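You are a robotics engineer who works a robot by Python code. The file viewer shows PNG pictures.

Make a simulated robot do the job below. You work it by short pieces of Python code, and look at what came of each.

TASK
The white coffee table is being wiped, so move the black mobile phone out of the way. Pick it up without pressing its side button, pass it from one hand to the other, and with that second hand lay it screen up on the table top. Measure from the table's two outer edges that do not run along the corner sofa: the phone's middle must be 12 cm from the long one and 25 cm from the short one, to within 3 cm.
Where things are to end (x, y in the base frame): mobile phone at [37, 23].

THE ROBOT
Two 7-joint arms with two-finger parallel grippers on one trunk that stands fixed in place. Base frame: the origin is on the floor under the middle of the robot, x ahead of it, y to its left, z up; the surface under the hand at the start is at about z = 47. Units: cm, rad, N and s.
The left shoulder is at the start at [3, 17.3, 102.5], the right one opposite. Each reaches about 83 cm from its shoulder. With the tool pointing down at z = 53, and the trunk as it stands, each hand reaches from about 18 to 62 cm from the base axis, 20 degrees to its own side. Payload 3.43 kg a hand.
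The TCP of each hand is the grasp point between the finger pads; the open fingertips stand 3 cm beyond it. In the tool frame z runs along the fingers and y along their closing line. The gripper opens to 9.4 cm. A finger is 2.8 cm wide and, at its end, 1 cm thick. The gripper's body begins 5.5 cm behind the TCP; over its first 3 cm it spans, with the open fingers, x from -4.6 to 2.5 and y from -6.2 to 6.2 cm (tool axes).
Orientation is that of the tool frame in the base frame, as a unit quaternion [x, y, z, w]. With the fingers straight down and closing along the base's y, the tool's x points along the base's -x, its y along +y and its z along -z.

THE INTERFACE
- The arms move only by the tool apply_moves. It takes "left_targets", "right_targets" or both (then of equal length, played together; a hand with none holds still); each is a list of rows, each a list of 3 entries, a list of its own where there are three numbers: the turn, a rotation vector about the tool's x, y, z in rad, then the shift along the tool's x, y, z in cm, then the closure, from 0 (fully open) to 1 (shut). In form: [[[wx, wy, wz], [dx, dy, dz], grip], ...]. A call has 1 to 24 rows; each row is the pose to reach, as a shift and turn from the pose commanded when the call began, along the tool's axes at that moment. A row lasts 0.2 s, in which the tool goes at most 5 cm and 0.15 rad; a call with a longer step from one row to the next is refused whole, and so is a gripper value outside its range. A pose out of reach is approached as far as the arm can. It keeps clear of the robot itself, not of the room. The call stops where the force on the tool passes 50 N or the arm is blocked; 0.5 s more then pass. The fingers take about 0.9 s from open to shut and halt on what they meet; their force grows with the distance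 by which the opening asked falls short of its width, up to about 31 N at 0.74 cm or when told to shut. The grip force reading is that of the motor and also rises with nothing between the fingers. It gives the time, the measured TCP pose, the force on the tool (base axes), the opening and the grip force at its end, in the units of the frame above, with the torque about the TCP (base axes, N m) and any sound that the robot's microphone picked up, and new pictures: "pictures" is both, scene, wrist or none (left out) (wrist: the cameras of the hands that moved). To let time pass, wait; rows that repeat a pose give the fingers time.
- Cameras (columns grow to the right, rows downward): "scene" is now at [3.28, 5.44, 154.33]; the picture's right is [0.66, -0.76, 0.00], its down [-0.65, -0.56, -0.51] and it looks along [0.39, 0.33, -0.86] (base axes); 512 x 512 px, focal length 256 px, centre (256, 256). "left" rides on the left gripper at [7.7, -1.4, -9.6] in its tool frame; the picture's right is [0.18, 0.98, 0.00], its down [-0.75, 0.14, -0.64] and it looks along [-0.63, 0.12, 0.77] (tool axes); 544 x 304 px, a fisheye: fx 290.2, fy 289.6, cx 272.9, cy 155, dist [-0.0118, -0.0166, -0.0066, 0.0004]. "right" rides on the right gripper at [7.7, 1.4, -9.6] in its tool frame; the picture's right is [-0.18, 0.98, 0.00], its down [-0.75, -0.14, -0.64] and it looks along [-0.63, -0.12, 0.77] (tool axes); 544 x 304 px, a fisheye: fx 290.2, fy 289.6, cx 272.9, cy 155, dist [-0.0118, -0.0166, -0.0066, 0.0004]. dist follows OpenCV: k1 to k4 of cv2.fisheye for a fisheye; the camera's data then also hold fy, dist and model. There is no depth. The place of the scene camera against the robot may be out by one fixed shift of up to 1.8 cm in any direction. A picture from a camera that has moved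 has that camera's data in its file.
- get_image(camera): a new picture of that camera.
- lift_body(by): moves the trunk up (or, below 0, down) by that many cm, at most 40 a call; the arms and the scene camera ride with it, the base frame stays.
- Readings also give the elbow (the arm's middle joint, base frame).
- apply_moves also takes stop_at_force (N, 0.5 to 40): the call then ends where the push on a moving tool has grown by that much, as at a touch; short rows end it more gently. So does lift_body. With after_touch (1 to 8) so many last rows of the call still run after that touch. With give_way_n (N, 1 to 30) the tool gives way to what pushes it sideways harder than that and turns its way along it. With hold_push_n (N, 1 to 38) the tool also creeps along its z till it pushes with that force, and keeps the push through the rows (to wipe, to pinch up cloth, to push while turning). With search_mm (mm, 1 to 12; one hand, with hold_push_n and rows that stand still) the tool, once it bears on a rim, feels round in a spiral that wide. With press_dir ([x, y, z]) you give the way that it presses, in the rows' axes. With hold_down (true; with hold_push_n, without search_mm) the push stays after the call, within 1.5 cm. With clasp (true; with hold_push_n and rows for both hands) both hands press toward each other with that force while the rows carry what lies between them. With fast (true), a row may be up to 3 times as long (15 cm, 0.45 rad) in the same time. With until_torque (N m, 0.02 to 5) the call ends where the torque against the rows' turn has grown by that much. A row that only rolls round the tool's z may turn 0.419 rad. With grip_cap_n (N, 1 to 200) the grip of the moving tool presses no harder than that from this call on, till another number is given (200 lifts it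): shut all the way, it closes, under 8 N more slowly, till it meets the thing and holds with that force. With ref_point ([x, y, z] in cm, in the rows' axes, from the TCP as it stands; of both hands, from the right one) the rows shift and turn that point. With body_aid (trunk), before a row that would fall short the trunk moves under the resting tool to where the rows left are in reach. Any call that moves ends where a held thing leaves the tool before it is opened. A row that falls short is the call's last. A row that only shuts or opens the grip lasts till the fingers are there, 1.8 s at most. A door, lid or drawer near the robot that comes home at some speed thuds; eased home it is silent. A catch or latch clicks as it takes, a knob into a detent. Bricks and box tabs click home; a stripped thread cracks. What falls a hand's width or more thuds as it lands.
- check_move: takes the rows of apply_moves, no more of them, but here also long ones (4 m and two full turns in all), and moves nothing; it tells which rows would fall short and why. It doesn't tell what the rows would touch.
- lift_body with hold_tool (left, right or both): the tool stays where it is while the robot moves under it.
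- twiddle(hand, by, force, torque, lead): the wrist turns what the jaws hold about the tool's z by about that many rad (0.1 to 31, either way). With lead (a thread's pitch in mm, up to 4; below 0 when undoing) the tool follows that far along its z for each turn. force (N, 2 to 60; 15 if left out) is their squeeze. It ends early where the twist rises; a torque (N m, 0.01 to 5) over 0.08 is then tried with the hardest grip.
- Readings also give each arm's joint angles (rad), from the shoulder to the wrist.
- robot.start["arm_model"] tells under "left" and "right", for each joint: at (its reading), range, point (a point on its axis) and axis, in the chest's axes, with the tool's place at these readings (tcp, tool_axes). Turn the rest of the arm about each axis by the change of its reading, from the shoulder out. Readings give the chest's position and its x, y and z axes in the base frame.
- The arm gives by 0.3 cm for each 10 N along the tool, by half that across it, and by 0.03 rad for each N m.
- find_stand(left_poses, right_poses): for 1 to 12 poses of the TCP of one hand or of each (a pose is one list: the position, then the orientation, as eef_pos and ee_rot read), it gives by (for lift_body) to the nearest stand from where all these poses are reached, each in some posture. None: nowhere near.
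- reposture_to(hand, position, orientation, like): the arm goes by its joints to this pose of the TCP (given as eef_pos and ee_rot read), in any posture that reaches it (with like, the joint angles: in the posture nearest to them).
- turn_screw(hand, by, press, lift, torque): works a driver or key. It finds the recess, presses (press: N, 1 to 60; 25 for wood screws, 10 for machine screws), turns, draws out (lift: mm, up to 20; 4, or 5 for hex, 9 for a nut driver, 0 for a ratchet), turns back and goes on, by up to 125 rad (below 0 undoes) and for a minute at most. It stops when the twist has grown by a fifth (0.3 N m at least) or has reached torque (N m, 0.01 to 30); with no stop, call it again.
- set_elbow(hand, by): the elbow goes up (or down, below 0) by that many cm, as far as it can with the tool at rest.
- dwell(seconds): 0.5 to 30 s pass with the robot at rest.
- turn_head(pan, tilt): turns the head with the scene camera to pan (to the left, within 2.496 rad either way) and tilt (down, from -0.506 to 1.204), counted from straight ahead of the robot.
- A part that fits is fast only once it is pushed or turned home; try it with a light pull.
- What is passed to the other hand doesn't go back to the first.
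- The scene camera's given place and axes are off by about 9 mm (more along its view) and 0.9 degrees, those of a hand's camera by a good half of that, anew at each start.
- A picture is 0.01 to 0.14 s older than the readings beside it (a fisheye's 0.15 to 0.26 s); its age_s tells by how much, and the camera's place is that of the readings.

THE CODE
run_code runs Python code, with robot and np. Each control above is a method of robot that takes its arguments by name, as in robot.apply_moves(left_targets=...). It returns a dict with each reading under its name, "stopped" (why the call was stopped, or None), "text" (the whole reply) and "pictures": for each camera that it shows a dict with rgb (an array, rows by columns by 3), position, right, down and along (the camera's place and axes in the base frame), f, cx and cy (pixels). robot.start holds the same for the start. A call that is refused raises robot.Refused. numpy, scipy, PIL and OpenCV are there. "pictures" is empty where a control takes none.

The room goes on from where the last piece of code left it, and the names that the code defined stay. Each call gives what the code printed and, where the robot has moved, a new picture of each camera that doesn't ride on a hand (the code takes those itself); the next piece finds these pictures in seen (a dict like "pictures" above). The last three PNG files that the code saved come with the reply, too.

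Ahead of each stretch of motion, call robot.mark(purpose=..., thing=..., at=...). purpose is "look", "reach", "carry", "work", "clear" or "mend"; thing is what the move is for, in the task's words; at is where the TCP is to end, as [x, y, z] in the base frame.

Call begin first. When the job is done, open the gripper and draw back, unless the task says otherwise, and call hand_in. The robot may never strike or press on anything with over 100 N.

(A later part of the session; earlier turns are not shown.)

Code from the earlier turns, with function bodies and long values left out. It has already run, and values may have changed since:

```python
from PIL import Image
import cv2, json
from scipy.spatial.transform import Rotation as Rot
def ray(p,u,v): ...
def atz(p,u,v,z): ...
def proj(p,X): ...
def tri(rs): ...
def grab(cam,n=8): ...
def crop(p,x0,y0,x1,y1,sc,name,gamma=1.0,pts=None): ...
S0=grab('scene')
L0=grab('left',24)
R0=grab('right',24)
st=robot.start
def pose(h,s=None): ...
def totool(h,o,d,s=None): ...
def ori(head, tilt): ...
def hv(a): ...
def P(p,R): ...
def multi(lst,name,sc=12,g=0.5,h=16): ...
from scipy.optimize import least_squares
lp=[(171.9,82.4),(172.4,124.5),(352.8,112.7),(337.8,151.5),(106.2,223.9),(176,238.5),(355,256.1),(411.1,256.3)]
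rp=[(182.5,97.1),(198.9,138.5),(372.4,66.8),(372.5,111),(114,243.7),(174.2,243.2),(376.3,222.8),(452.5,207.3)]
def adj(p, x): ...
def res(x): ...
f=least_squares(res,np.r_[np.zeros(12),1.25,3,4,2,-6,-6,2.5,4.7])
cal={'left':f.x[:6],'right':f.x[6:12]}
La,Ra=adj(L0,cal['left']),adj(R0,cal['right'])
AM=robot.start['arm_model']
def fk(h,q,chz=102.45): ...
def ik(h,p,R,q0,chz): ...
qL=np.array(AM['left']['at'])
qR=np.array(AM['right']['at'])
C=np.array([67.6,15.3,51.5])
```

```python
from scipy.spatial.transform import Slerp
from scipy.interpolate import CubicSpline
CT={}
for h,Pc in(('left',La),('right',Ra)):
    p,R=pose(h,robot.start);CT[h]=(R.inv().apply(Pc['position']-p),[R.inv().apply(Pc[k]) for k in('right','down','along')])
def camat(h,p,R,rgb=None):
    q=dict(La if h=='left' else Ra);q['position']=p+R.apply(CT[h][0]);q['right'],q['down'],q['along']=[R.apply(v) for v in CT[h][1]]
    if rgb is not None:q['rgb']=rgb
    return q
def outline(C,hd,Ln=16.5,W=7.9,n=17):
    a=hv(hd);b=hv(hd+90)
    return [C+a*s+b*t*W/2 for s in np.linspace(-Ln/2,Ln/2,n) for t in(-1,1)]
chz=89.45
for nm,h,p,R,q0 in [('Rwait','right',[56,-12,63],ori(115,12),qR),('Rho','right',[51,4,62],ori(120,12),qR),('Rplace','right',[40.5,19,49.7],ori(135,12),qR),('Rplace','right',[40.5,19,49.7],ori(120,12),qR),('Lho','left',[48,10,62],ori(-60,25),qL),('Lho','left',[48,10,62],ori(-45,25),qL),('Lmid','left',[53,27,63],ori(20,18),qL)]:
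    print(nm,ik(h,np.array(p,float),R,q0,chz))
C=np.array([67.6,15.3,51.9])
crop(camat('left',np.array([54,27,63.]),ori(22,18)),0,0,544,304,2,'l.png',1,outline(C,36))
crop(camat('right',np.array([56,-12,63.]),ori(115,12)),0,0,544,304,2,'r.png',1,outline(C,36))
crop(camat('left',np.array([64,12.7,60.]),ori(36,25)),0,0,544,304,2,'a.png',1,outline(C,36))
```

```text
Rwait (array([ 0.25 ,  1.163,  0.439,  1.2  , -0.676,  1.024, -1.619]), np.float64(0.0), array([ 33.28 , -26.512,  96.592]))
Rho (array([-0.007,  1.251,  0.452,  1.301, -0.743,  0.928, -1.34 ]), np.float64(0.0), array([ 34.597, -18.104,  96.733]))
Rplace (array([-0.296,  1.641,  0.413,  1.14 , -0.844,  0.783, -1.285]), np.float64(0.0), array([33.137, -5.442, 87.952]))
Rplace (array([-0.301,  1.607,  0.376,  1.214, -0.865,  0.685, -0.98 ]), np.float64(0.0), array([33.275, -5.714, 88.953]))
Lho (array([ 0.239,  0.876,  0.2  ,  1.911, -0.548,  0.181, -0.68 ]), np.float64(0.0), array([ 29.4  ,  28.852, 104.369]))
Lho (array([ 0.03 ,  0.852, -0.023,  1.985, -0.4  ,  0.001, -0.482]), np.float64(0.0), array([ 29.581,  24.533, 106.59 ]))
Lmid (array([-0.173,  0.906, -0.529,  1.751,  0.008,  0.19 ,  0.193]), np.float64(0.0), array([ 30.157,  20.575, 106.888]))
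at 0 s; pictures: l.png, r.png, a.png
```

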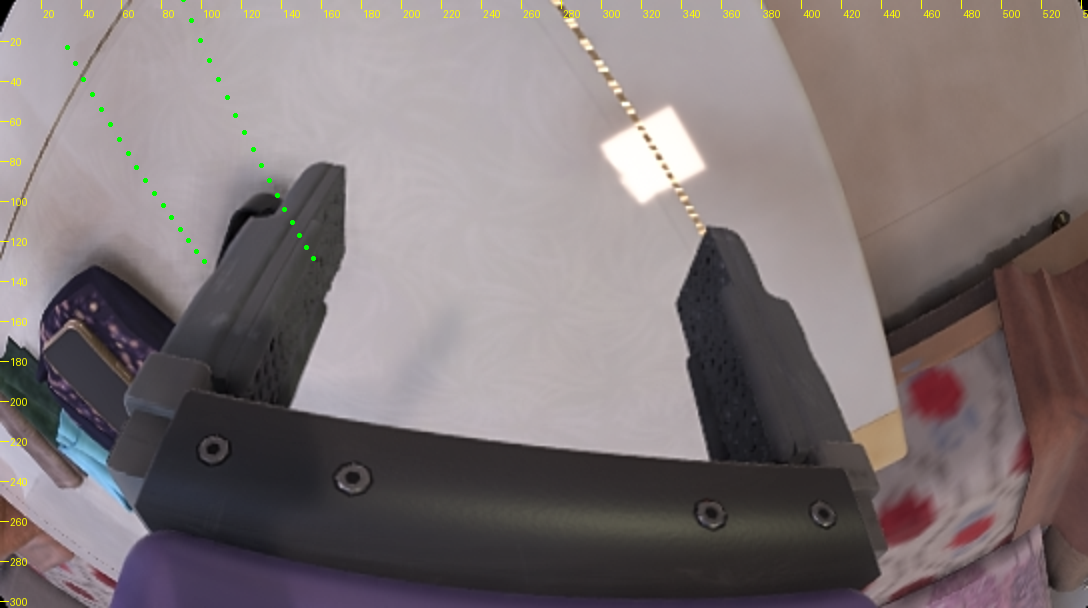

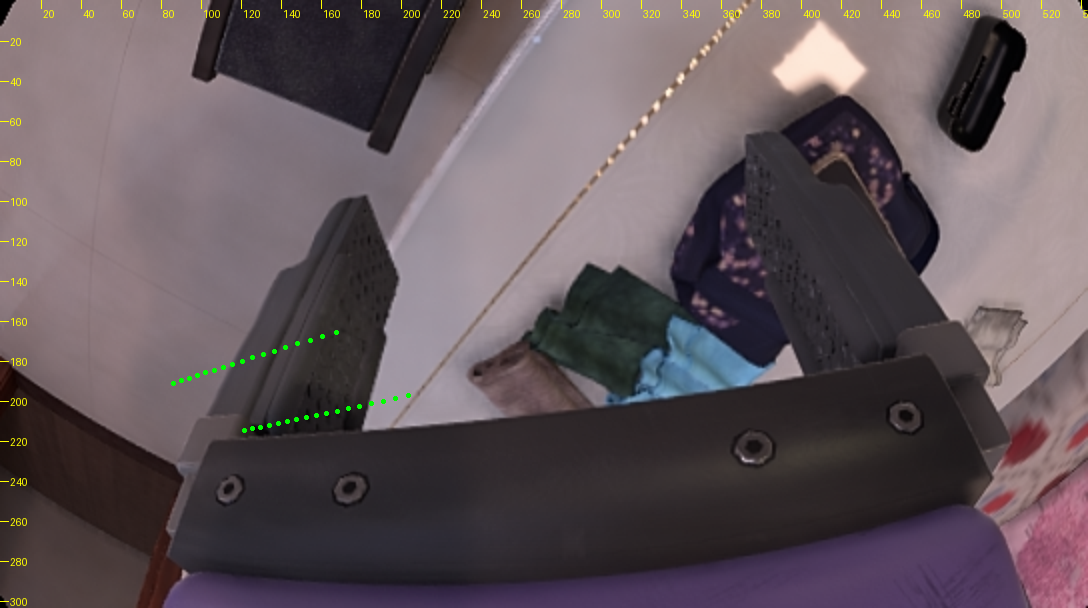

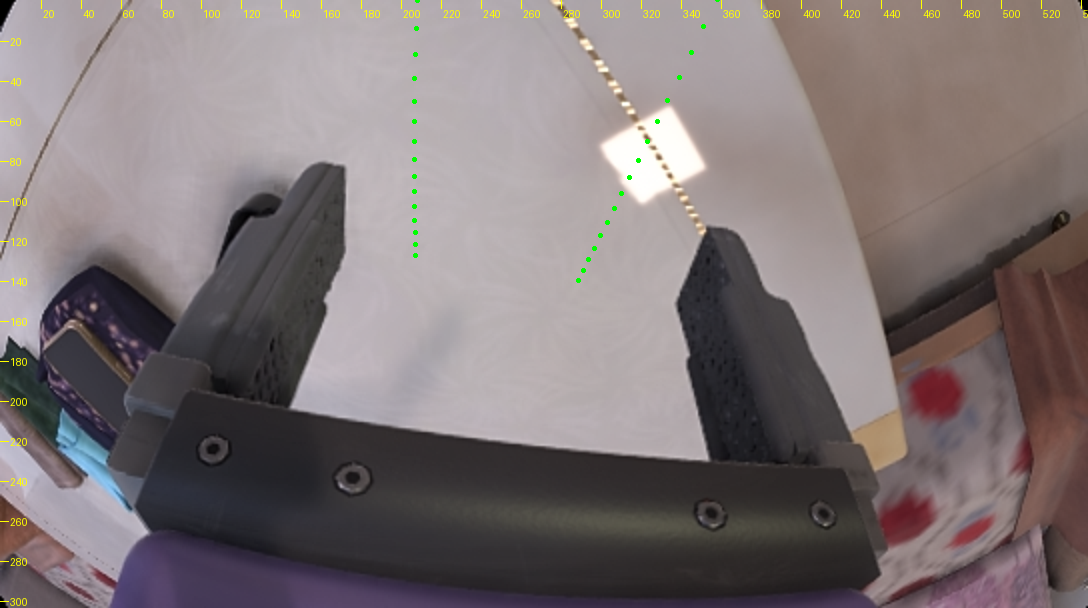

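```python
def upd(r):
    global st
    st=r
    print('stopped:',r['stopped'],'t',r['t'])
    for h in('left','right'):
        print(h,*[f"{k}={r[h+'_'+k]}" for k in('eef_pos','ee_rot','contact_force','torque','width','grip_force','elbow')])
    ex={k:v for k,v in r.items() if not k.startswith(('left_','right_','chest axes','head','text','pictures','stopped')) and k!='t'};print(ex)
    return r
def path(h,wps,n,g0,g1=None,ease=True,start=None):
    p0,R0_=start or pose(h)
    ps=np.array([p0]+[w[0] for w in wps],float);Rs=[R0_]+[w[1] for w in wps]
    d=[max(np.linalg.norm(ps[i+1]-ps[i])/5,(Rs[i].inv()*Rs[i+1]).magnitude()/.15,1e-3) for i in range(len(wps))]
    t=np.r_[0,np.cumsum(d)]/sum(d)
    from scipy.interpolate import PchipInterpolator
    cs=PchipInterpolator(t,ps);sl=Slerp(np.clip(t,0,1),Rot.concatenate(Rs))
    rows=[];g1=g0 if g1 is None else g1
    for i in range(1,n+1):
        u=i/n;s=u-(0.5*np.sin(2*np.pi*u)/(2*np.pi) if ease else 0);s=min(s,t[-1],1)
        rows.append([(R0_.inv()*sl(s)).as_rotvec().tolist(),R0_.inv().apply(cs(s)-p0).tolist(),float(g0+(g1-g0)*u)])
    return rows
def cam(h,n=12):
    p=grab(h,n);return camat(h,*pose(h),rgb=p['rgb'])
robot.mark(purpose='reach',thing='black mobile phone',at=[66.5,14.5,54])
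upd(robot.lift_body(by=-13,hold_tool='left'))
lt=path('left',[([54,29,63.5],ori(25,18))],12,0);rt=path('right',[([53,-10,63],ori(62,8))],12,0)
print(robot.check_move(left_targets=lt,right_targets=rt)['text'])
```

```text
stopped: None t 2.6
left eef_pos=[39.91, 43.64, 65.53] ee_rot=[0.0, 1.0, 0.0, 0.0] contact_force=[-0.4, -0.7, -0.3] torque=[0.0, -0.01, -0.01] width=9.37 grip_force=0.1 elbow=[22.13, 35.3, 108.42]
right eef_pos=[47.82, -4.65, 63.08] ee_rot=[0.0, 1.0, -0.001, 0.0] contact_force=[0.1, -0.4, 0.4] torque=[-0.01, -0.02, 0.01] width=9.41 grip_force=0.1 elbow=[30.67, -15.68, 106.05]
{'trunk travel left (down, up)': [-1.1, 39.9], 'chest position': [-0.03, -0.04, 89.31]}
every row is in reach
at 3 s; pictures: scene
```

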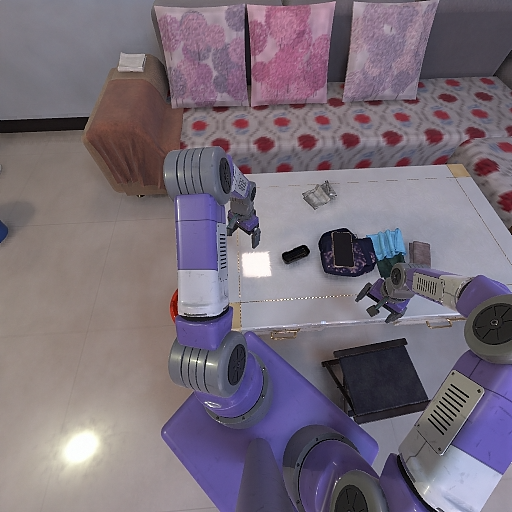

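```python
S1=grab('scene');R1=cam('right')
upd(robot.apply_moves(left_targets=lt,right_targets=rt))
L2=cam('left',20);R2=cam('right',20)
crop(L2,0,0,272,200,5,'l.png',0.6);crop(R2,150,70,420,230,5,'r.png',0.6)
```

```text
stopped: None t 5.4
left eef_pos=[53.84, 29.09, 63.46] ee_rot=[-0.213, 0.964, 0.034, 0.154] contact_force=[0.2, 1.0, -0.1] torque=[0.0, 0.03, 0.02] width=9.37 grip_force=0.1 elbow=[30.08, 21.87, 106.8]
right eef_pos=[52.91, -9.83, 62.87] ee_rot=[-0.513, 0.855, 0.038, 0.06] contact_force=[0.0, -0.6, -0.5] torque=[0.02, 0.0, -0.02] width=9.41 grip_force=0.0 elbow=[32.04, -24.83, 102.17]
{"left joints allow a turn about the tool's z of": [4.189, -3.665], "right joints allow a turn about the tool's z of": [4.712, -2.793], 'trunk travel left (down, up)': [-1.1, 39.9], 'chest position': [-0.03, -0.04, 89.3]}
at 5 s; pictures: scene, l.png, r.png
```

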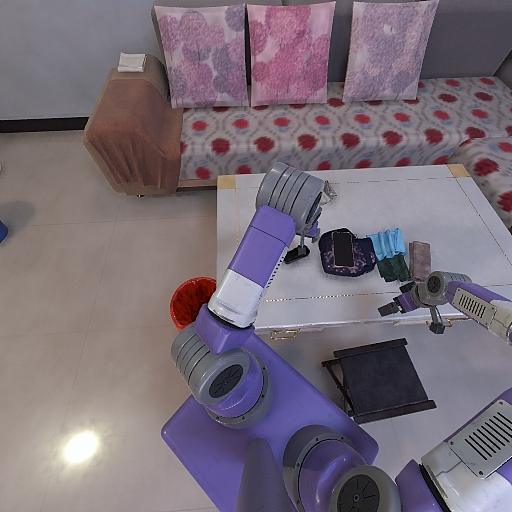

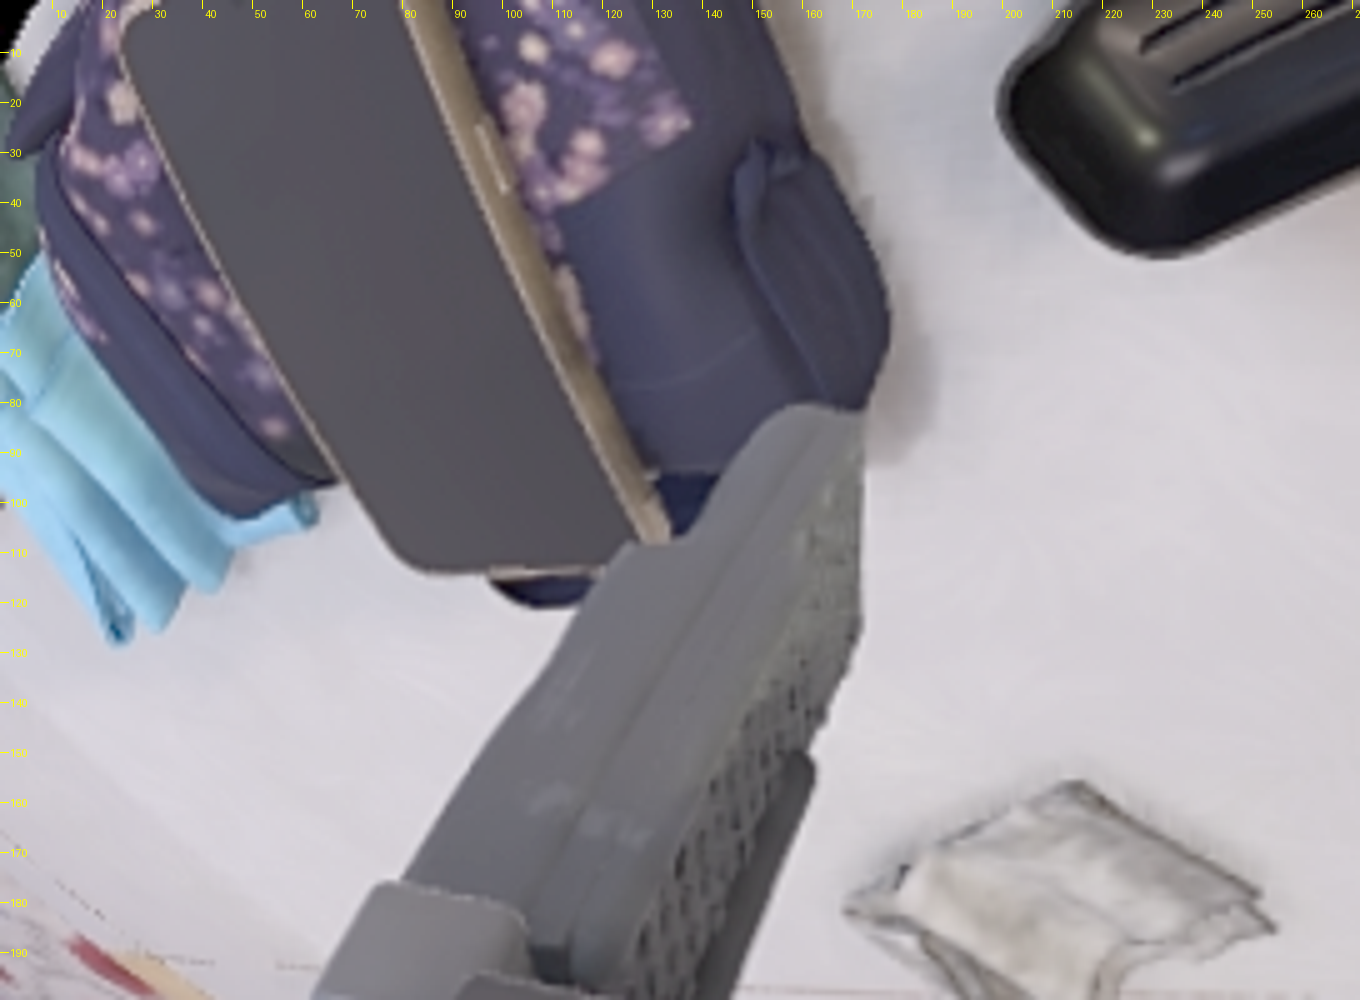

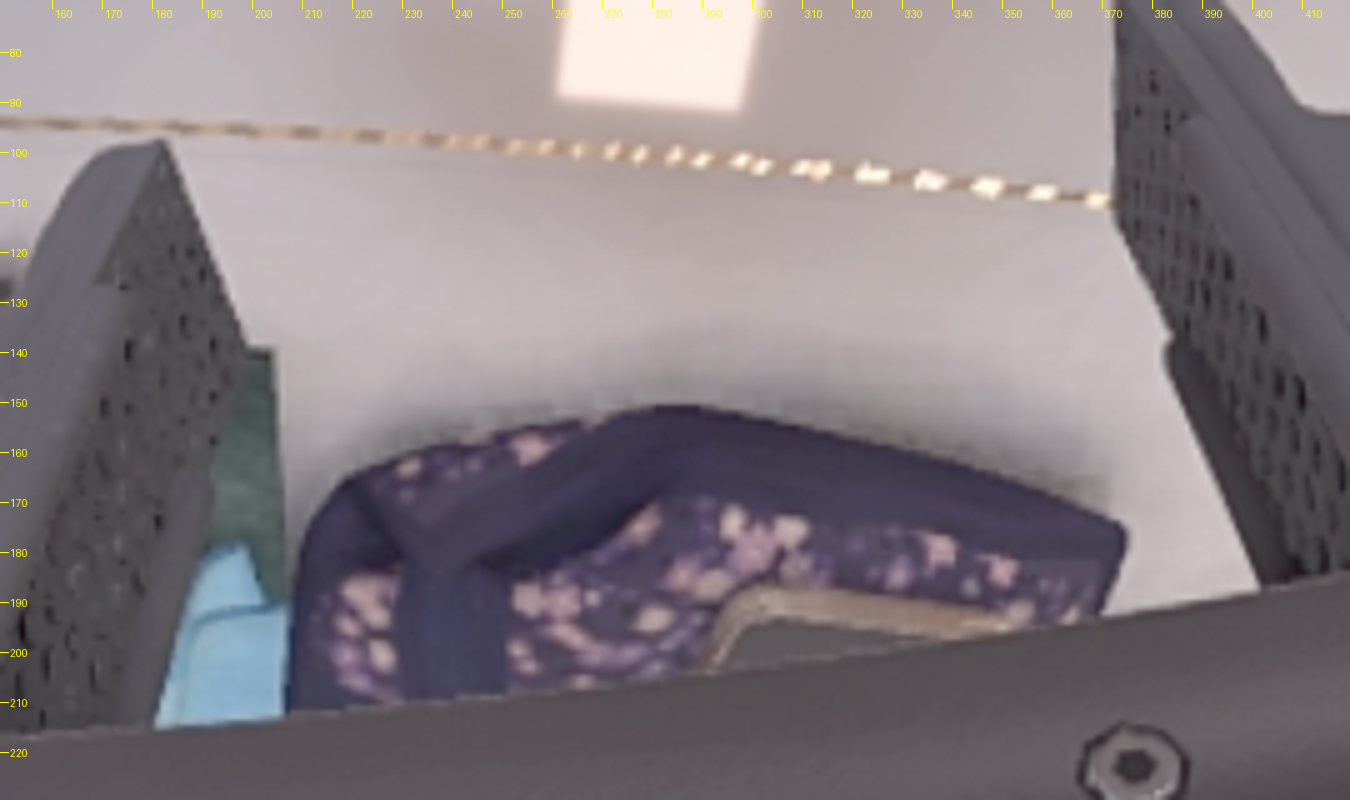

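```python
S2=grab('scene')
crop(R1,360,100,544,230,6,'r.png',0.6)
crop(L2,10,0,150,130,8,'l.png',0.6)
print(tri([ray(La,57.5,181),ray(L2,95.5,24)]),tri([ray(La,64.5,189),ray(L2,101.3,38)]))
# screen-edge observations: (picture,u,v,edge)
obs=[(La,42,168.5,'L'),(La,62.5,191.5,'L'),(La,31,166,'N'),(La,23,174,'N'),(La,26,182.5,'R'),(La,47,205.5,'R'),
(L2,81,4,'L'),(L2,98.3,50,'L'),(L2,122.5,100,'L'),(L2,28,20,'R'),(L2,46.3,60,'R'),(L2,65,91,'R'),(L2,100,113.3,'F'),(L2,118,112.7,'F'),
(Ra,424,83,'L'),(Ra,449,125,'L'),(Ra,409,85.5,'N'),(R2,305,193,'N'),(R2,332,197,'N'),(R2,294,202,'R')]
def phR(x): return Rot.from_euler('ZYX',x[3:6],degrees=True)
def rs(x):
    R=phR(x);r=[]
    for p,u,v,e in obs:
        o,d=ray(p,u,v);o=R.inv().apply(o-x[:3]);d=R.inv().apply(d)
        A,D={'L':([0,x[7]/2,0],[1,0,0]),'R':([0,-x[7]/2,0],[1,0,0]),'N':([-x[6]/2,0,0],[0,1,0]),'F':([x[6]/2,0,0],[0,1,0])}[e]
        n=np.cross(d,D);r.append((o-A)@n/np.linalg.norm(n))
    return np.r_[r,x[4]*.02,x[5]*.02]
f=least_squares(rs,[67.6,15.3,52,36,0,0,16,7.4]);print(f.x,f.fun);X=f.x
for u,v in[(95.5,24),(101.3,38)]: print(phR(X).inv().apply(atz(L2,u,v,X[2]-.35)-X[:3]))
```

```text
(array([62.043, 16.69 , 51.55 ]), [0.07, 0.07]) (array([63.341, 17.639, 51.616]), [0.0, 0.0])
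[67.056 15.299 52.103 35.498 -1.263 -1.799 15.691  7.141] [-0.076 -0.029 -0.05   0.026 -0.096 -0.039  0.005  0.07  -0.006  0.027
  0.091 -0.02  -0.011  0.011  0.009 -0.006 -0.117  0.021  0.179  0.003
 -0.025 -0.036]
[-3.318  4.179 -0.146]
[-1.765  4.189 -0.18 ]
at 5 s; pictures: r.png, l.png
```

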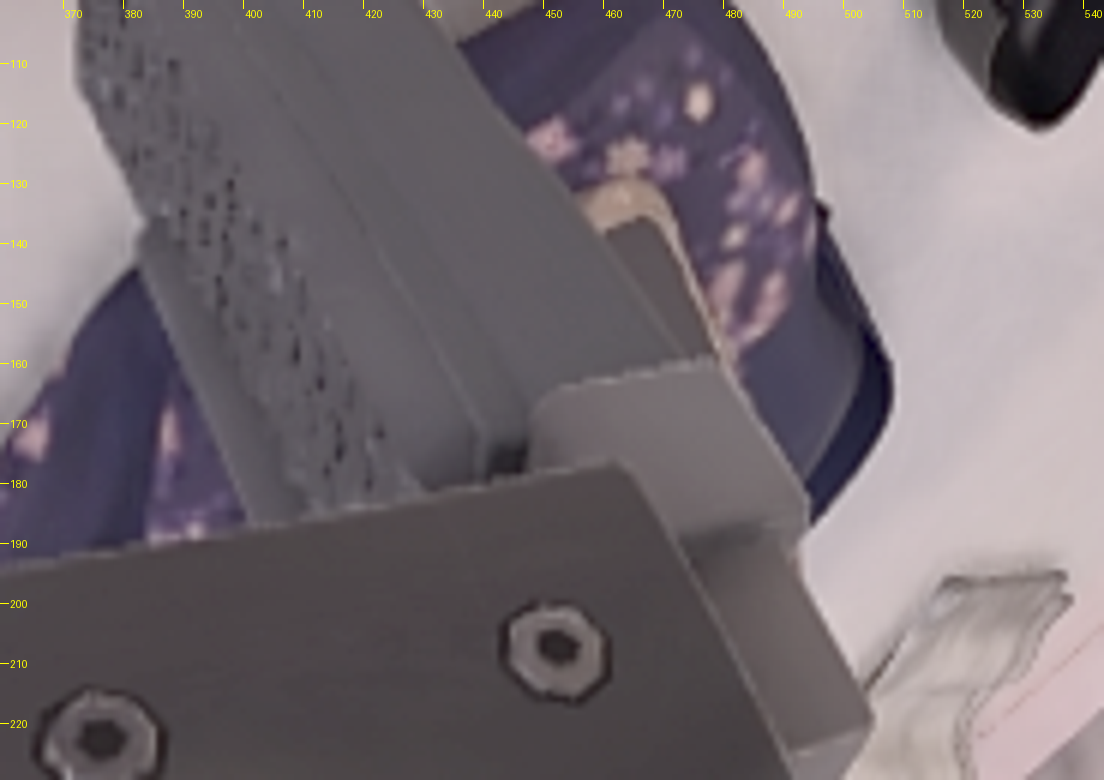

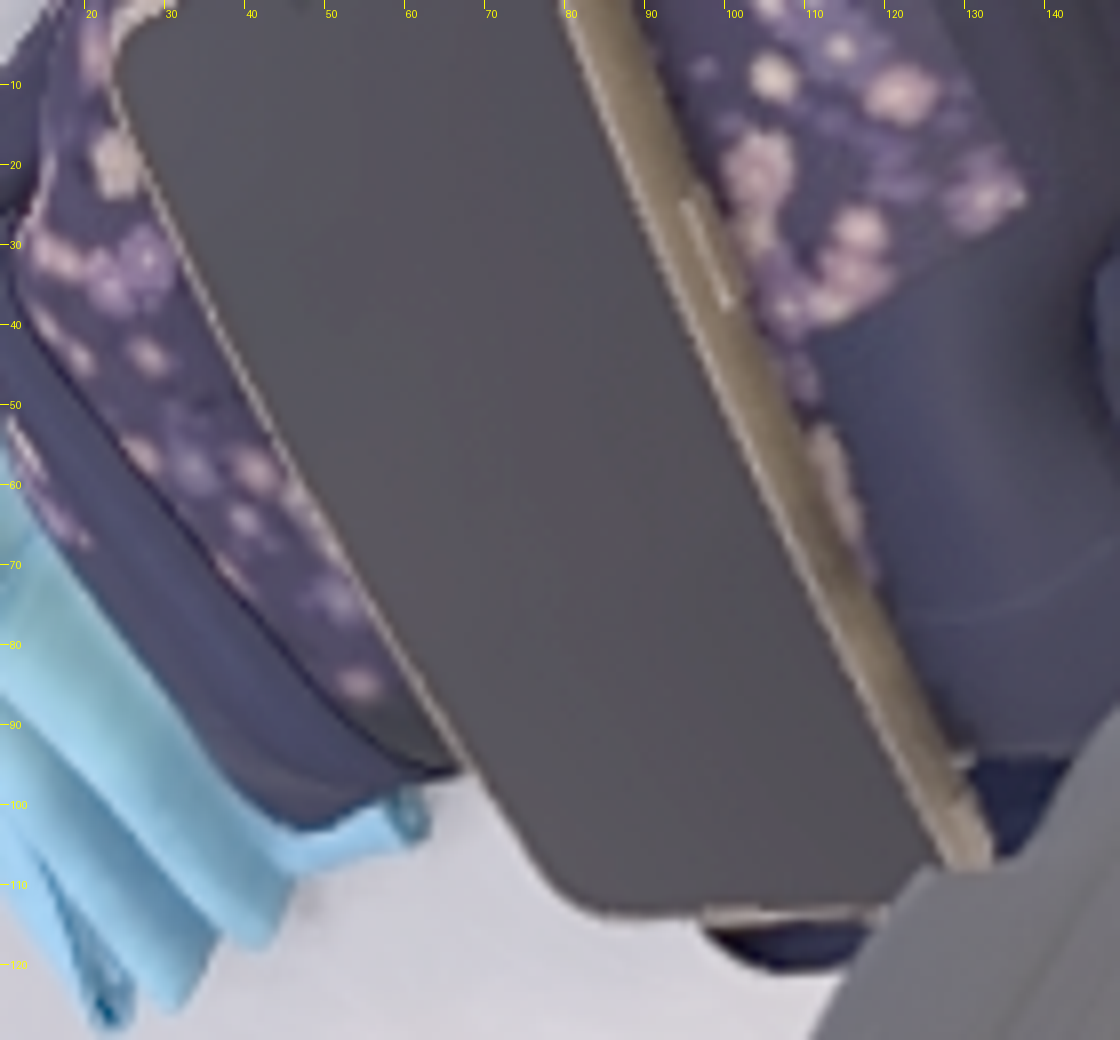

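```python
TIP=np.array([1.35,0,2.97])
def gpose(Cp,Rp,s,depth,tilt,flip=False,y=0):
    # lower fingertip corner at phone coords (s,y,-depth)
    R=Rp*ori(180 if flip else 0,tilt)
    return Cp+Rp.apply([s,y,-depth])-R.apply(TIP),R
def row(h,p,R,g):
    p0,R0_=pose(h);return [(R0_.inv()*R).as_rotvec().tolist(),R0_.inv().apply(p-p0).tolist(),g]
Ch=np.array([43,16,56.]);Rh=Rot.from_euler('z',-55,degrees=True)
for tl,tr,sr in [(10,0,5),(25,5,6.8),(25,12,6.8),(30,12,6.8),(30,15,6.8),(30,20,6.8),(35,10,6.8),(35,15,6.8),(35,25,6.8)]:
    a=gpose(Ch,Rh,0,.7,tl);b=gpose(Ch,Rh,sr,.7,tr,True)
    print(tl,tr,sr,robot.check_move(left_targets=[row('left',*a,.15)]*2,right_targets=[row('right',b[0]+Rh.apply([8,0,4]),b[1],0),row('right',*b,0)])['text'])
```

```text
10 0 5 right hand would fall short: row 2 (row 2: the arm would meet the other arm; short by 2.3 cm and 0.0 rad; another posture of the arm reaches the last pose; with body_aid the robot looks for a place from which the rows are in reach)
25 5 6.8 every row is in reach
25 12 6.8 every row is in reach
30 12 6.8 every row is in reach
30 15 6.8 every row is in reach
30 20 6.8 every row is in reach
35 10 6.8 every row is in reach
35 15 6.8 every row is in reach
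35 25 6.8 every row is in reach
at 5 s; pictures: scene
```

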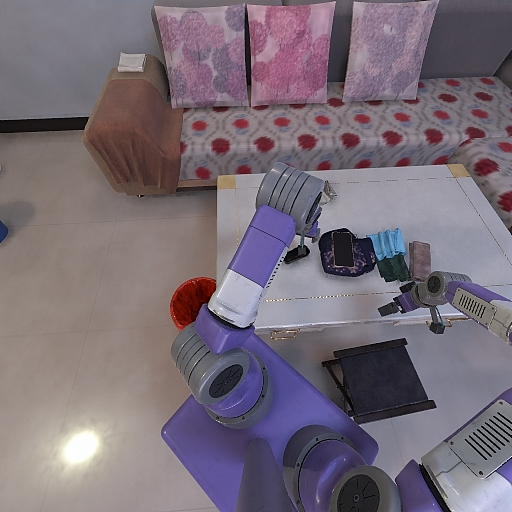

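```python
crop(S2,370,255,490,345,9,'a.png',0.7);crop(S1,345,250,435,330,11,'r.png',0.7);crop(S1,215,165,285,255,11,'l.png',0.7)
```

```text
at 5 s; pictures: a.png, r.png, l.png
```

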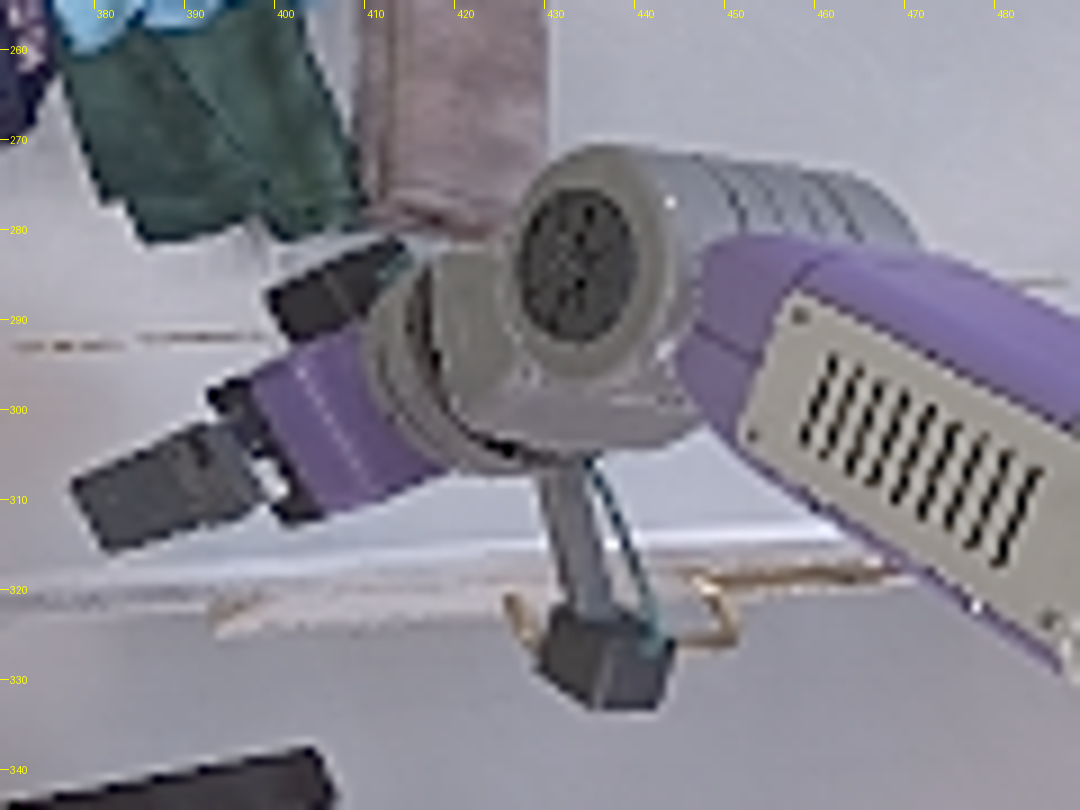

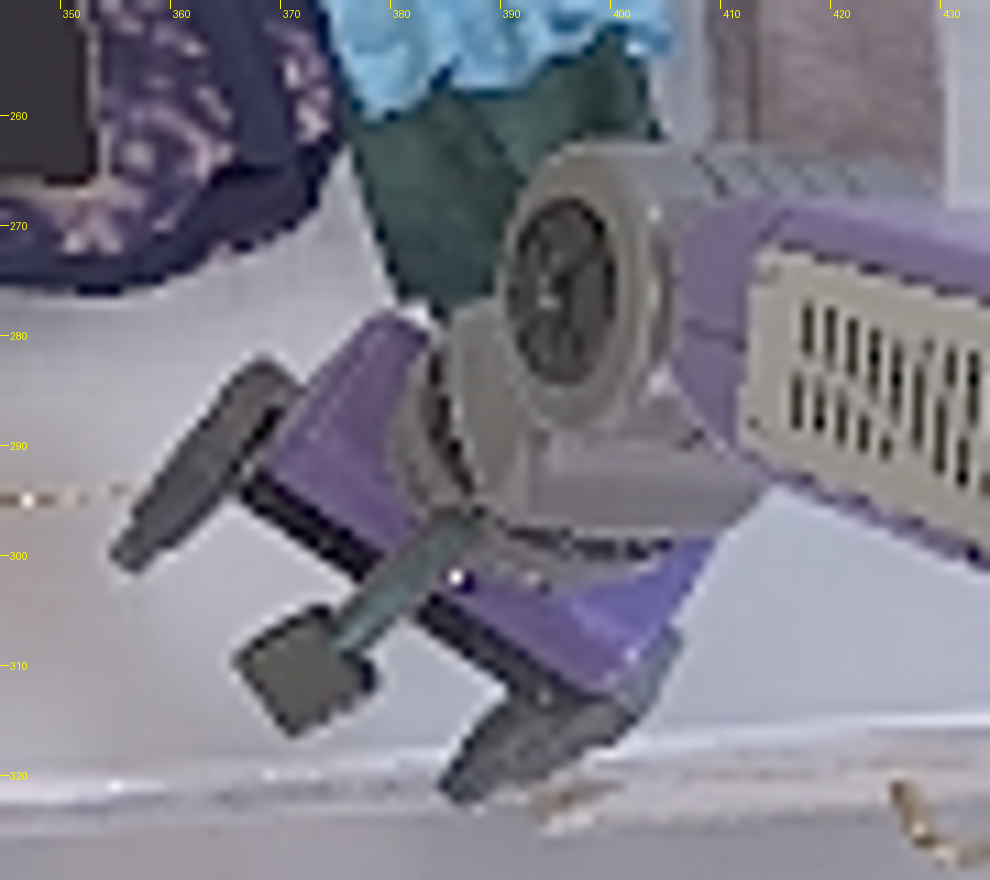

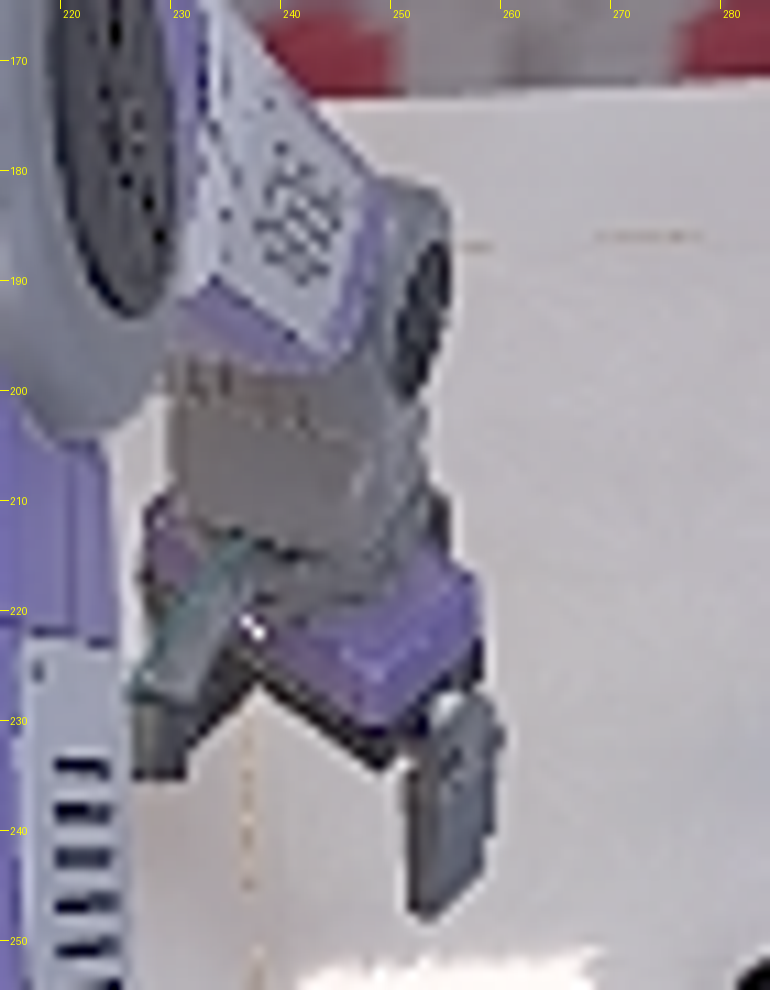

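```python
Cp=X[:3].copy();Rp=Rot.from_euler('z',35.5,degrees=True)
gp,gR=gpose(Cp,Rp,0,.7,25)
pre=gp+np.array([0,0,4.5])-hv(35.5)*1.5
lt=path('left',[(pre,gR)],10,0);rt=path('right',[([57,-7,62.5],ori(82,14))],10,0)
print(gp,pre,robot.check_move(left_targets=lt,right_targets=rt)['text'])
print([proj(camat('right',np.array([57,-7,62.5]),ori(82,14)),p) for p in outline(Cp,35.5,n=3)])
robot.mark(purpose='reach',thing='black mobile phone',at=gp.round(1).tolist())
upd(robot.apply_moves(left_targets=lt,right_targets=rt))
L3=cam('left',20);R3=cam('right',20)
def ol(x): return [x[:3]+phR(x).apply([s,t*x[7]/2,0]) for s in np.linspace(-x[6]/2,x[6]/2,17) for t in(-1,1)]
crop(L3,130,0,440,220,4,'l.png',0.6,ol(X));crop(R3,170,130,320,220,9,'r.png',0.6)
```

```text
[67.03  15.281 54.665] [65.809 14.409 59.165] every row is in reach
[array([262.648, 154.334]), array([316.81 , 175.369]), array([224.898, 186.931]), array([275.451, 202.049]), array([198.407, 209.926]), array([244.1  , 221.631])]
stopped: None t 7.8
left eef_pos=[65.79, 14.22, 59.24] ee_rot=[-0.298, 0.93, 0.068, 0.205] contact_force=[-0.2, 0.2, -0.1] torque=[0.0, 0.01, -0.01] width=9.37 grip_force=0.2 elbow=[34.17, 8.86, 94.28]
right eef_pos=[56.95, -7.02, 62.6] ee_rot=[-0.652, 0.748, 0.081, 0.093] contact_force=[0.6, -0.1, 0.3] torque=[-0.03, 0.0, 0.03] width=9.41 grip_force=0.0 elbow=[33.51, -25.0, 97.11]
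{"left joints allow a turn about the tool's z of": [4.363, -2.618], "right joints allow a turn about the tool's z of": [4.887, -2.269], 'trunk travel left (down, up)': [-1.1, 39.9], 'chest position': [-0.03, -0.05, 89.3]}
at 8 s; pictures: scene, l.png, r.png
```

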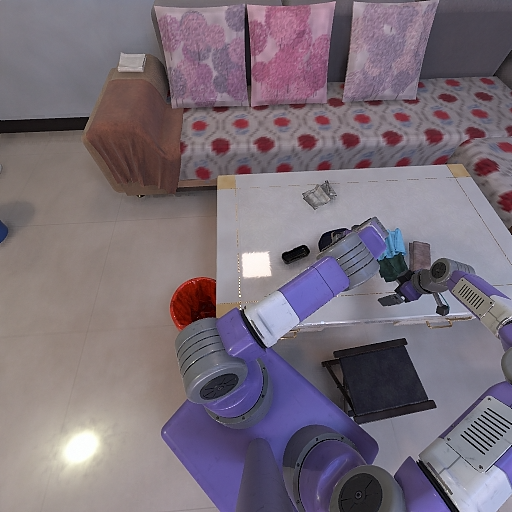

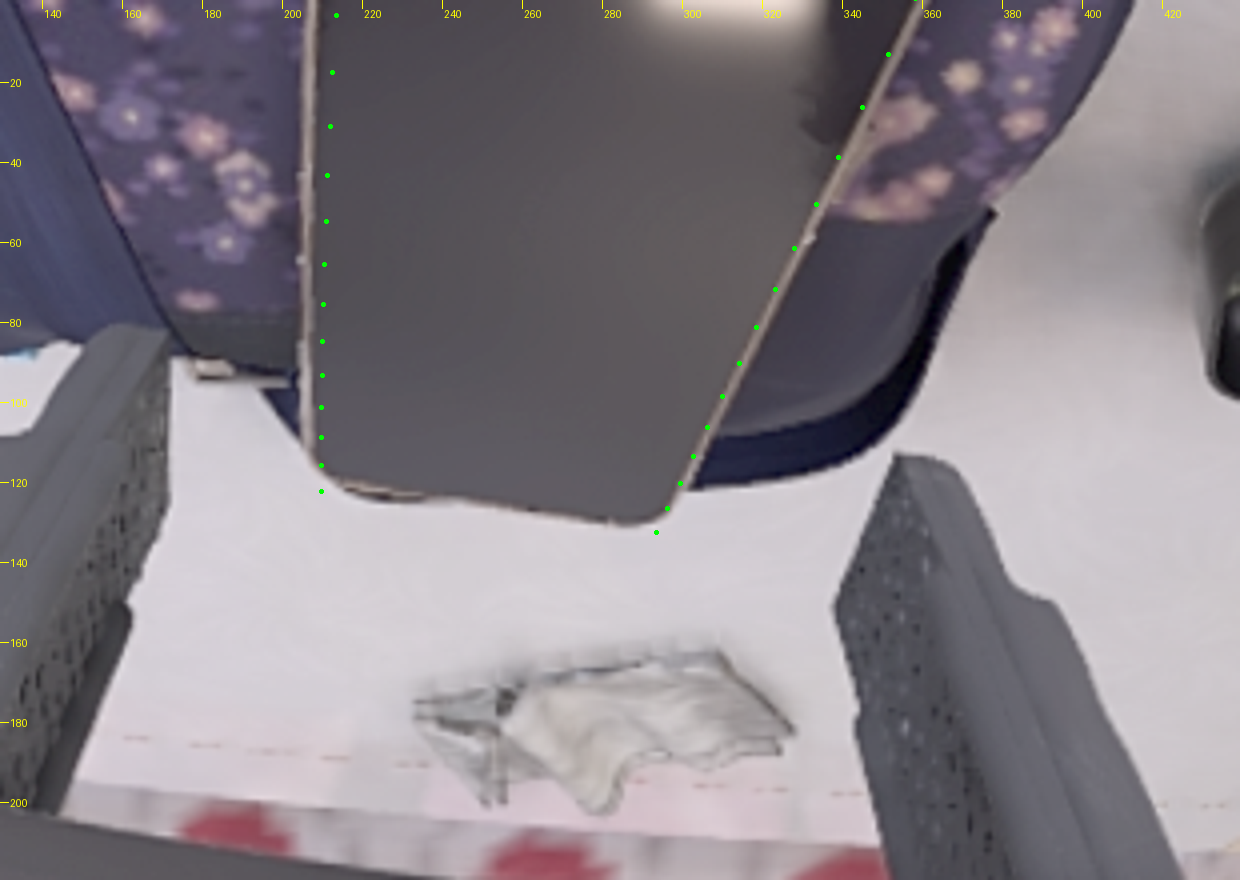

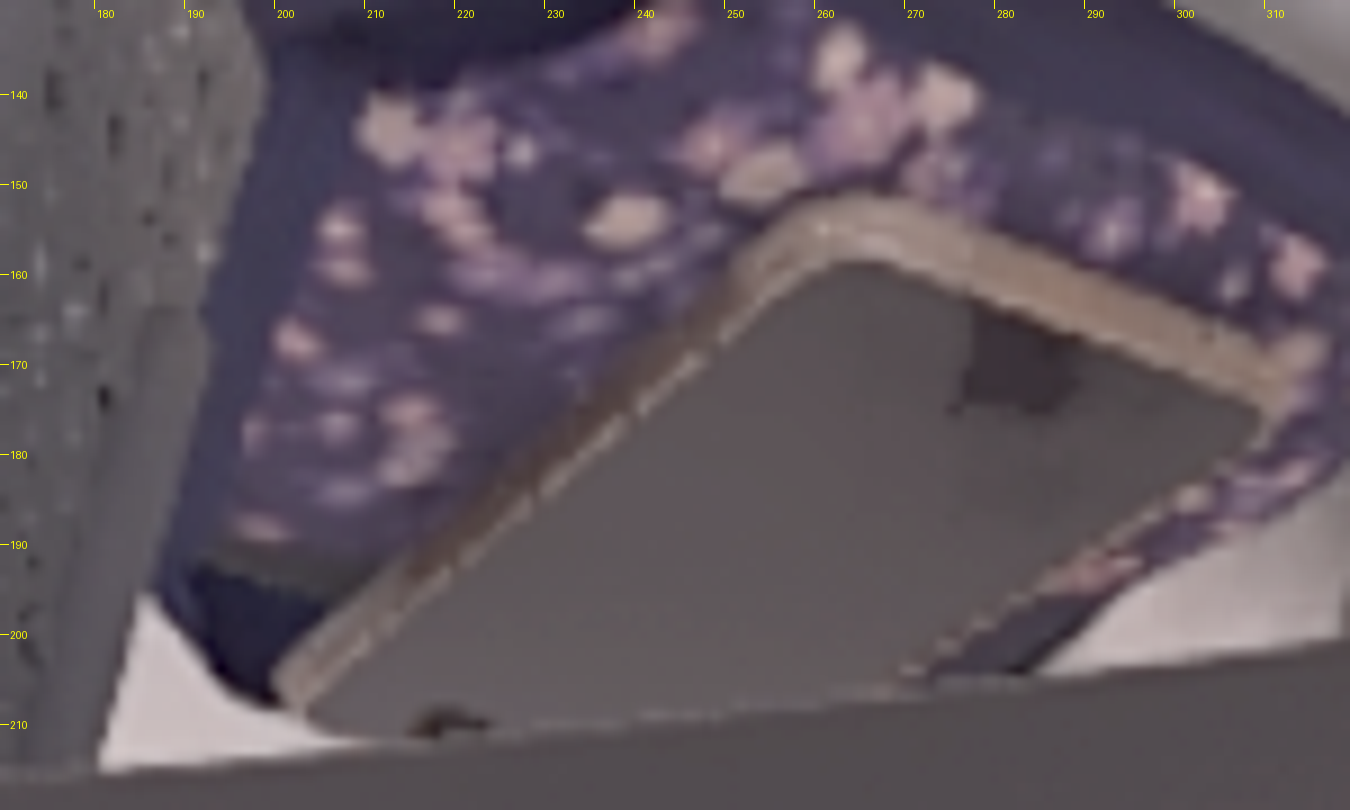

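```python
from scipy.ndimage import map_coordinates
obs+=[(L3,208.3,5,'R'),(L3,208,50,'R'),(L3,207.6,105,'R'),(L3,355.3,4,'L'),(L3,323.5,72,'L'),(L3,301.5,115,'L'),(L3,230,122.5,'F'),(L3,278,129.3,'F'),
(R3,256,161.5,'R'),(R3,232,183,'R'),(R3,207,205,'R'),(R3,273,160.5,'N'),(R3,305,172.7,'N'),(R3,300,184.5,'L'),(R3,273,202,'L')]
f=least_squares(rs,X);print(f.x,f.fun);X=f.x
def strip(p,x,side,sc=60):
    ss=np.linspace(-9,9,18*sc);zz=np.linspace(.6,-1.6,int(2.2*sc));R=phR(x)
    g=np.array([[proj(p,x[:3]+R.apply([s,side*(x[7]/2+.15),z])) for s in ss[::10]] for z in zz[::10]],np.float32)
    g=cv2.resize(g,(len(ss),len(zz)),interpolation=cv2.INTER_LINEAR)
    a=cv2.remap(p['rgb'],g[...,0],g[...,1],cv2.INTER_CUBIC).astype(float)
    a=np.clip(a/np.percentile(a,99),0,1)**.8*255;a=a.astype(np.uint8)
    for s in range(-8,9):a[:8 if s else 20,(s+9)*sc]=(255,255,0)
    return a
Image.fromarray(np.vstack([strip(R3,X,-1),strip(L2,X,1),strip(La,X,1)])).save('a.png')
crop(L3,185,0,365,135,7,'l.png',0.6)
```

```text
[67.003 15.237 52.158 35.219 -0.955 -0.848 15.57   7.281] [-0.16  -0.103 -0.065  0.041 -0.152 -0.081 -0.03   0.034 -0.042 -0.035
  0.035 -0.07   0.077  0.059  0.11   0.042 -0.181 -0.001  0.098 -0.037
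  0.197  0.105  0.068  0.151  0.068  0.102 -0.085 -0.085 -0.02  -0.087
 -0.128  0.07   0.098 -0.242 -0.21  -0.019 -0.017]
at 8 s; pictures: a.png, l.png
```

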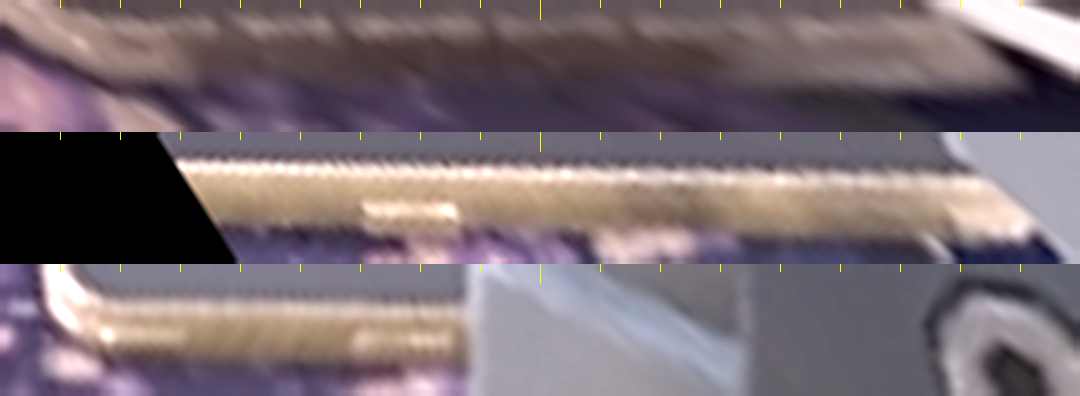

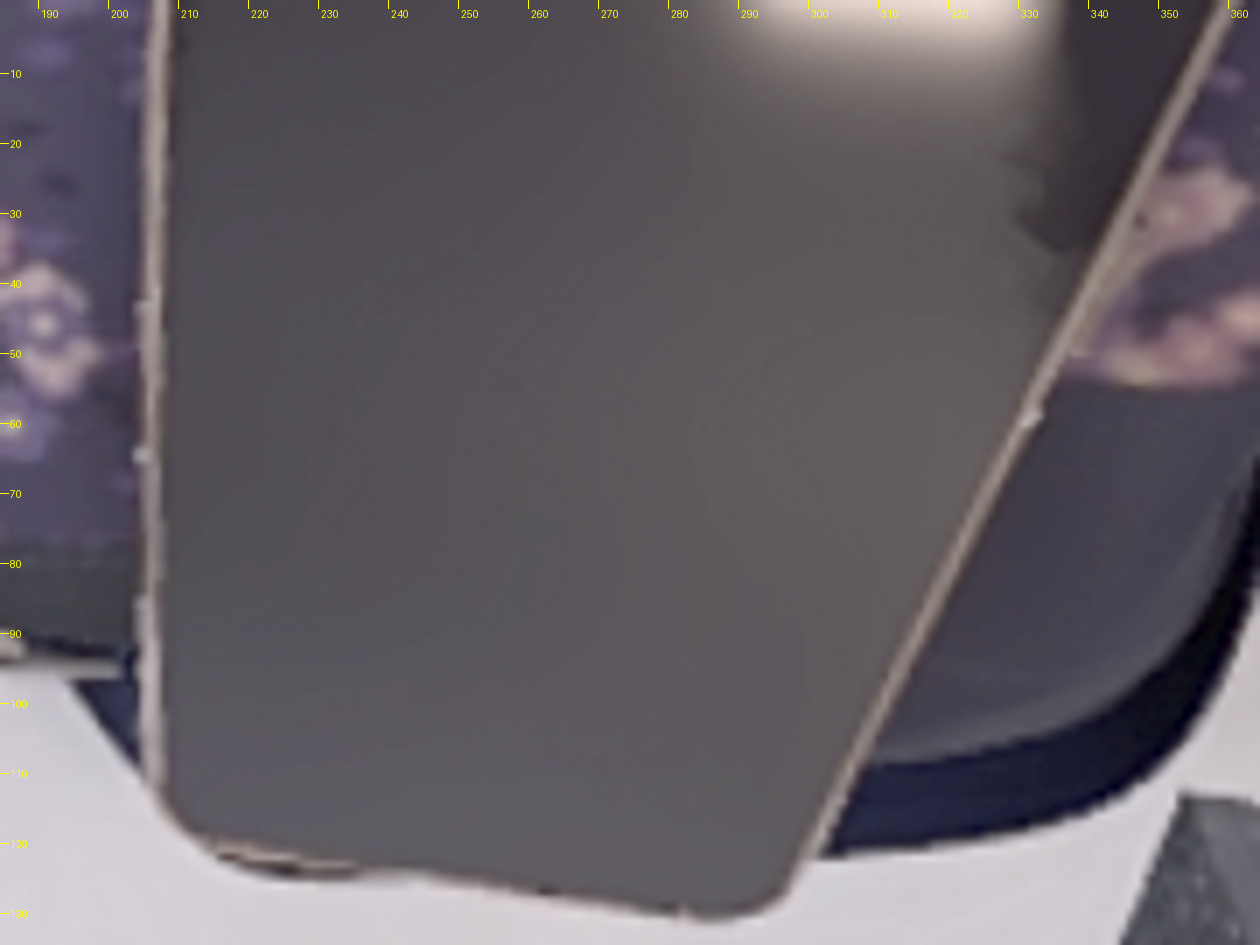

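```python
allobs=obs
obs=[o for o in allobs if any(o[0] is q for q in(La,L2,L3))]
f=least_squares(rs,X);print(f.x,f.fun);XL=f.x
obs=allobs
for a in ([ray(La,57.5,181),ray(L2,95.3,24),ray(L3,347.5,32.5)],[ray(La,64.5,189),ray(L2,101,38),ray(L3,338,50.5)]):
    k,e=tri(a);print(k,e,phR(XL).inv().apply(k-XL[:3]))
# bag surface
print(tri([ray(L2,106,9),ray(L3,370,18.5)]),tri([ray(L2,117,28),ray(L3,362.5,44.5)]),tri([ray(L2,54.5,85),ray(L3,178.5,74.5),ray(R3,198.5,188)]),tri([ray(L2,52,74.5),ray(L3,186,60),ray(R3,207.5,184.3)]),tri([ray(L2,42,58),ray(L3,180.5,33.5),ray(R3,215.5,175)]))
# thickness from lower rim outline
for p,u,v,side in[(L2,88.5,2,1),(L2,119,77,1),(La,52,172,1),(R3,240,169,-1),(R3,205,198,-1)]:
    o,d=ray(p,u,v);R=phR(XL);o=R.inv().apply(o-XL[:3]);d=R.inv().apply(d);print(o+d*(side*(XL[7]/2+.15)-o[1])/d[1])
```

```text
[67.156 15.195 51.988 35.651 -1.293 -0.496 15.706  7.386] [-0.062 -0.01  -0.041  0.041 -0.047  0.015  0.005  0.078  0.013  0.009
  0.08  -0.026  0.062  0.045  0.04  -0.032 -0.033 -0.017 -0.051  0.03
 -0.064 -0.069 -0.026 -0.01 ]
[62.076 16.664 51.529] [0.07, 0.06, 0.01] [-3.281  4.158 -0.349]
[63.395 17.582 51.551] [0.02, 0.02, 0.04] [-1.674  4.135 -0.363]
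(array([60.668, 17.05 , 50.853]), [0.06, 0.06]) (array([62.148, 18.627, 50.852]), [0.06, 0.06]) (array([73.484, 12.476, 51.311]), [0.11, 0.19, 0.11]) (array([71.828, 12.052, 51.27 ]), [0.1, 0.18, 0.11]) (array([69.864, 10.428, 51.256]), [0.13, 0.2, 0.12])
[-5.305  3.843 -0.838]
[ 3.563  3.843 -0.893]
[-4.826  3.843 -0.967]
[-3.95  -3.843 -0.197]
[ 5.673 -3.843 -0.755]
at 8 s; pictures: none, as the robot has not moved
```

```python
Cp=XL[:3].copy();Rp=Rot.from_euler('ZYX',[35.6,-1,-.3],degrees=True)
gp,gR=gpose(Cp,Rp,-.1,.75,25)
lt=path('left',[(gp,gR)],10,0)
upd(robot.apply_moves(left_targets=lt,stop_at_force=4))
p,R=pose('left');print(gp,Rp.inv().apply(p+R.apply(TIP)-Cp))
L4=cam('left');R4=cam('right',20)
crop(L4,100,0,440,240,4,'l.png',0.6);crop(R4,170,130,320,220,9,'r.png',0.6)
```

```text
stopped: None t 10.4
left eef_pos=[67.2, 15.15, 54.42] ee_rot=[-0.299, 0.928, 0.065, 0.215] contact_force=[-0.5, 0.5, 1.5] torque=[0.07, 0.08, 0.01] width=9.37 grip_force=0.2 elbow=[34.53, 9.68, 88.88]
right eef_pos=[56.95, -7.04, 62.63] ee_rot=[-0.652, 0.748, 0.08, 0.094] contact_force=[0.1, -0.6, -0.1] torque=[0.01, -0.02, 0.02] width=9.41 grip_force=0.0 elbow=[33.51, -25.0, 97.11]
{"left joints allow a turn about the tool's z of": [4.363, -2.443], 'trunk travel left (down, up)': [-1.1, 39.9], 'chest position': [-0.05, -0.05, 89.31]}
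[67.005 15.103 54.498] [ 0.081 -0.084 -0.831]
at 10 s; pictures: scene, l.png, r.png
```

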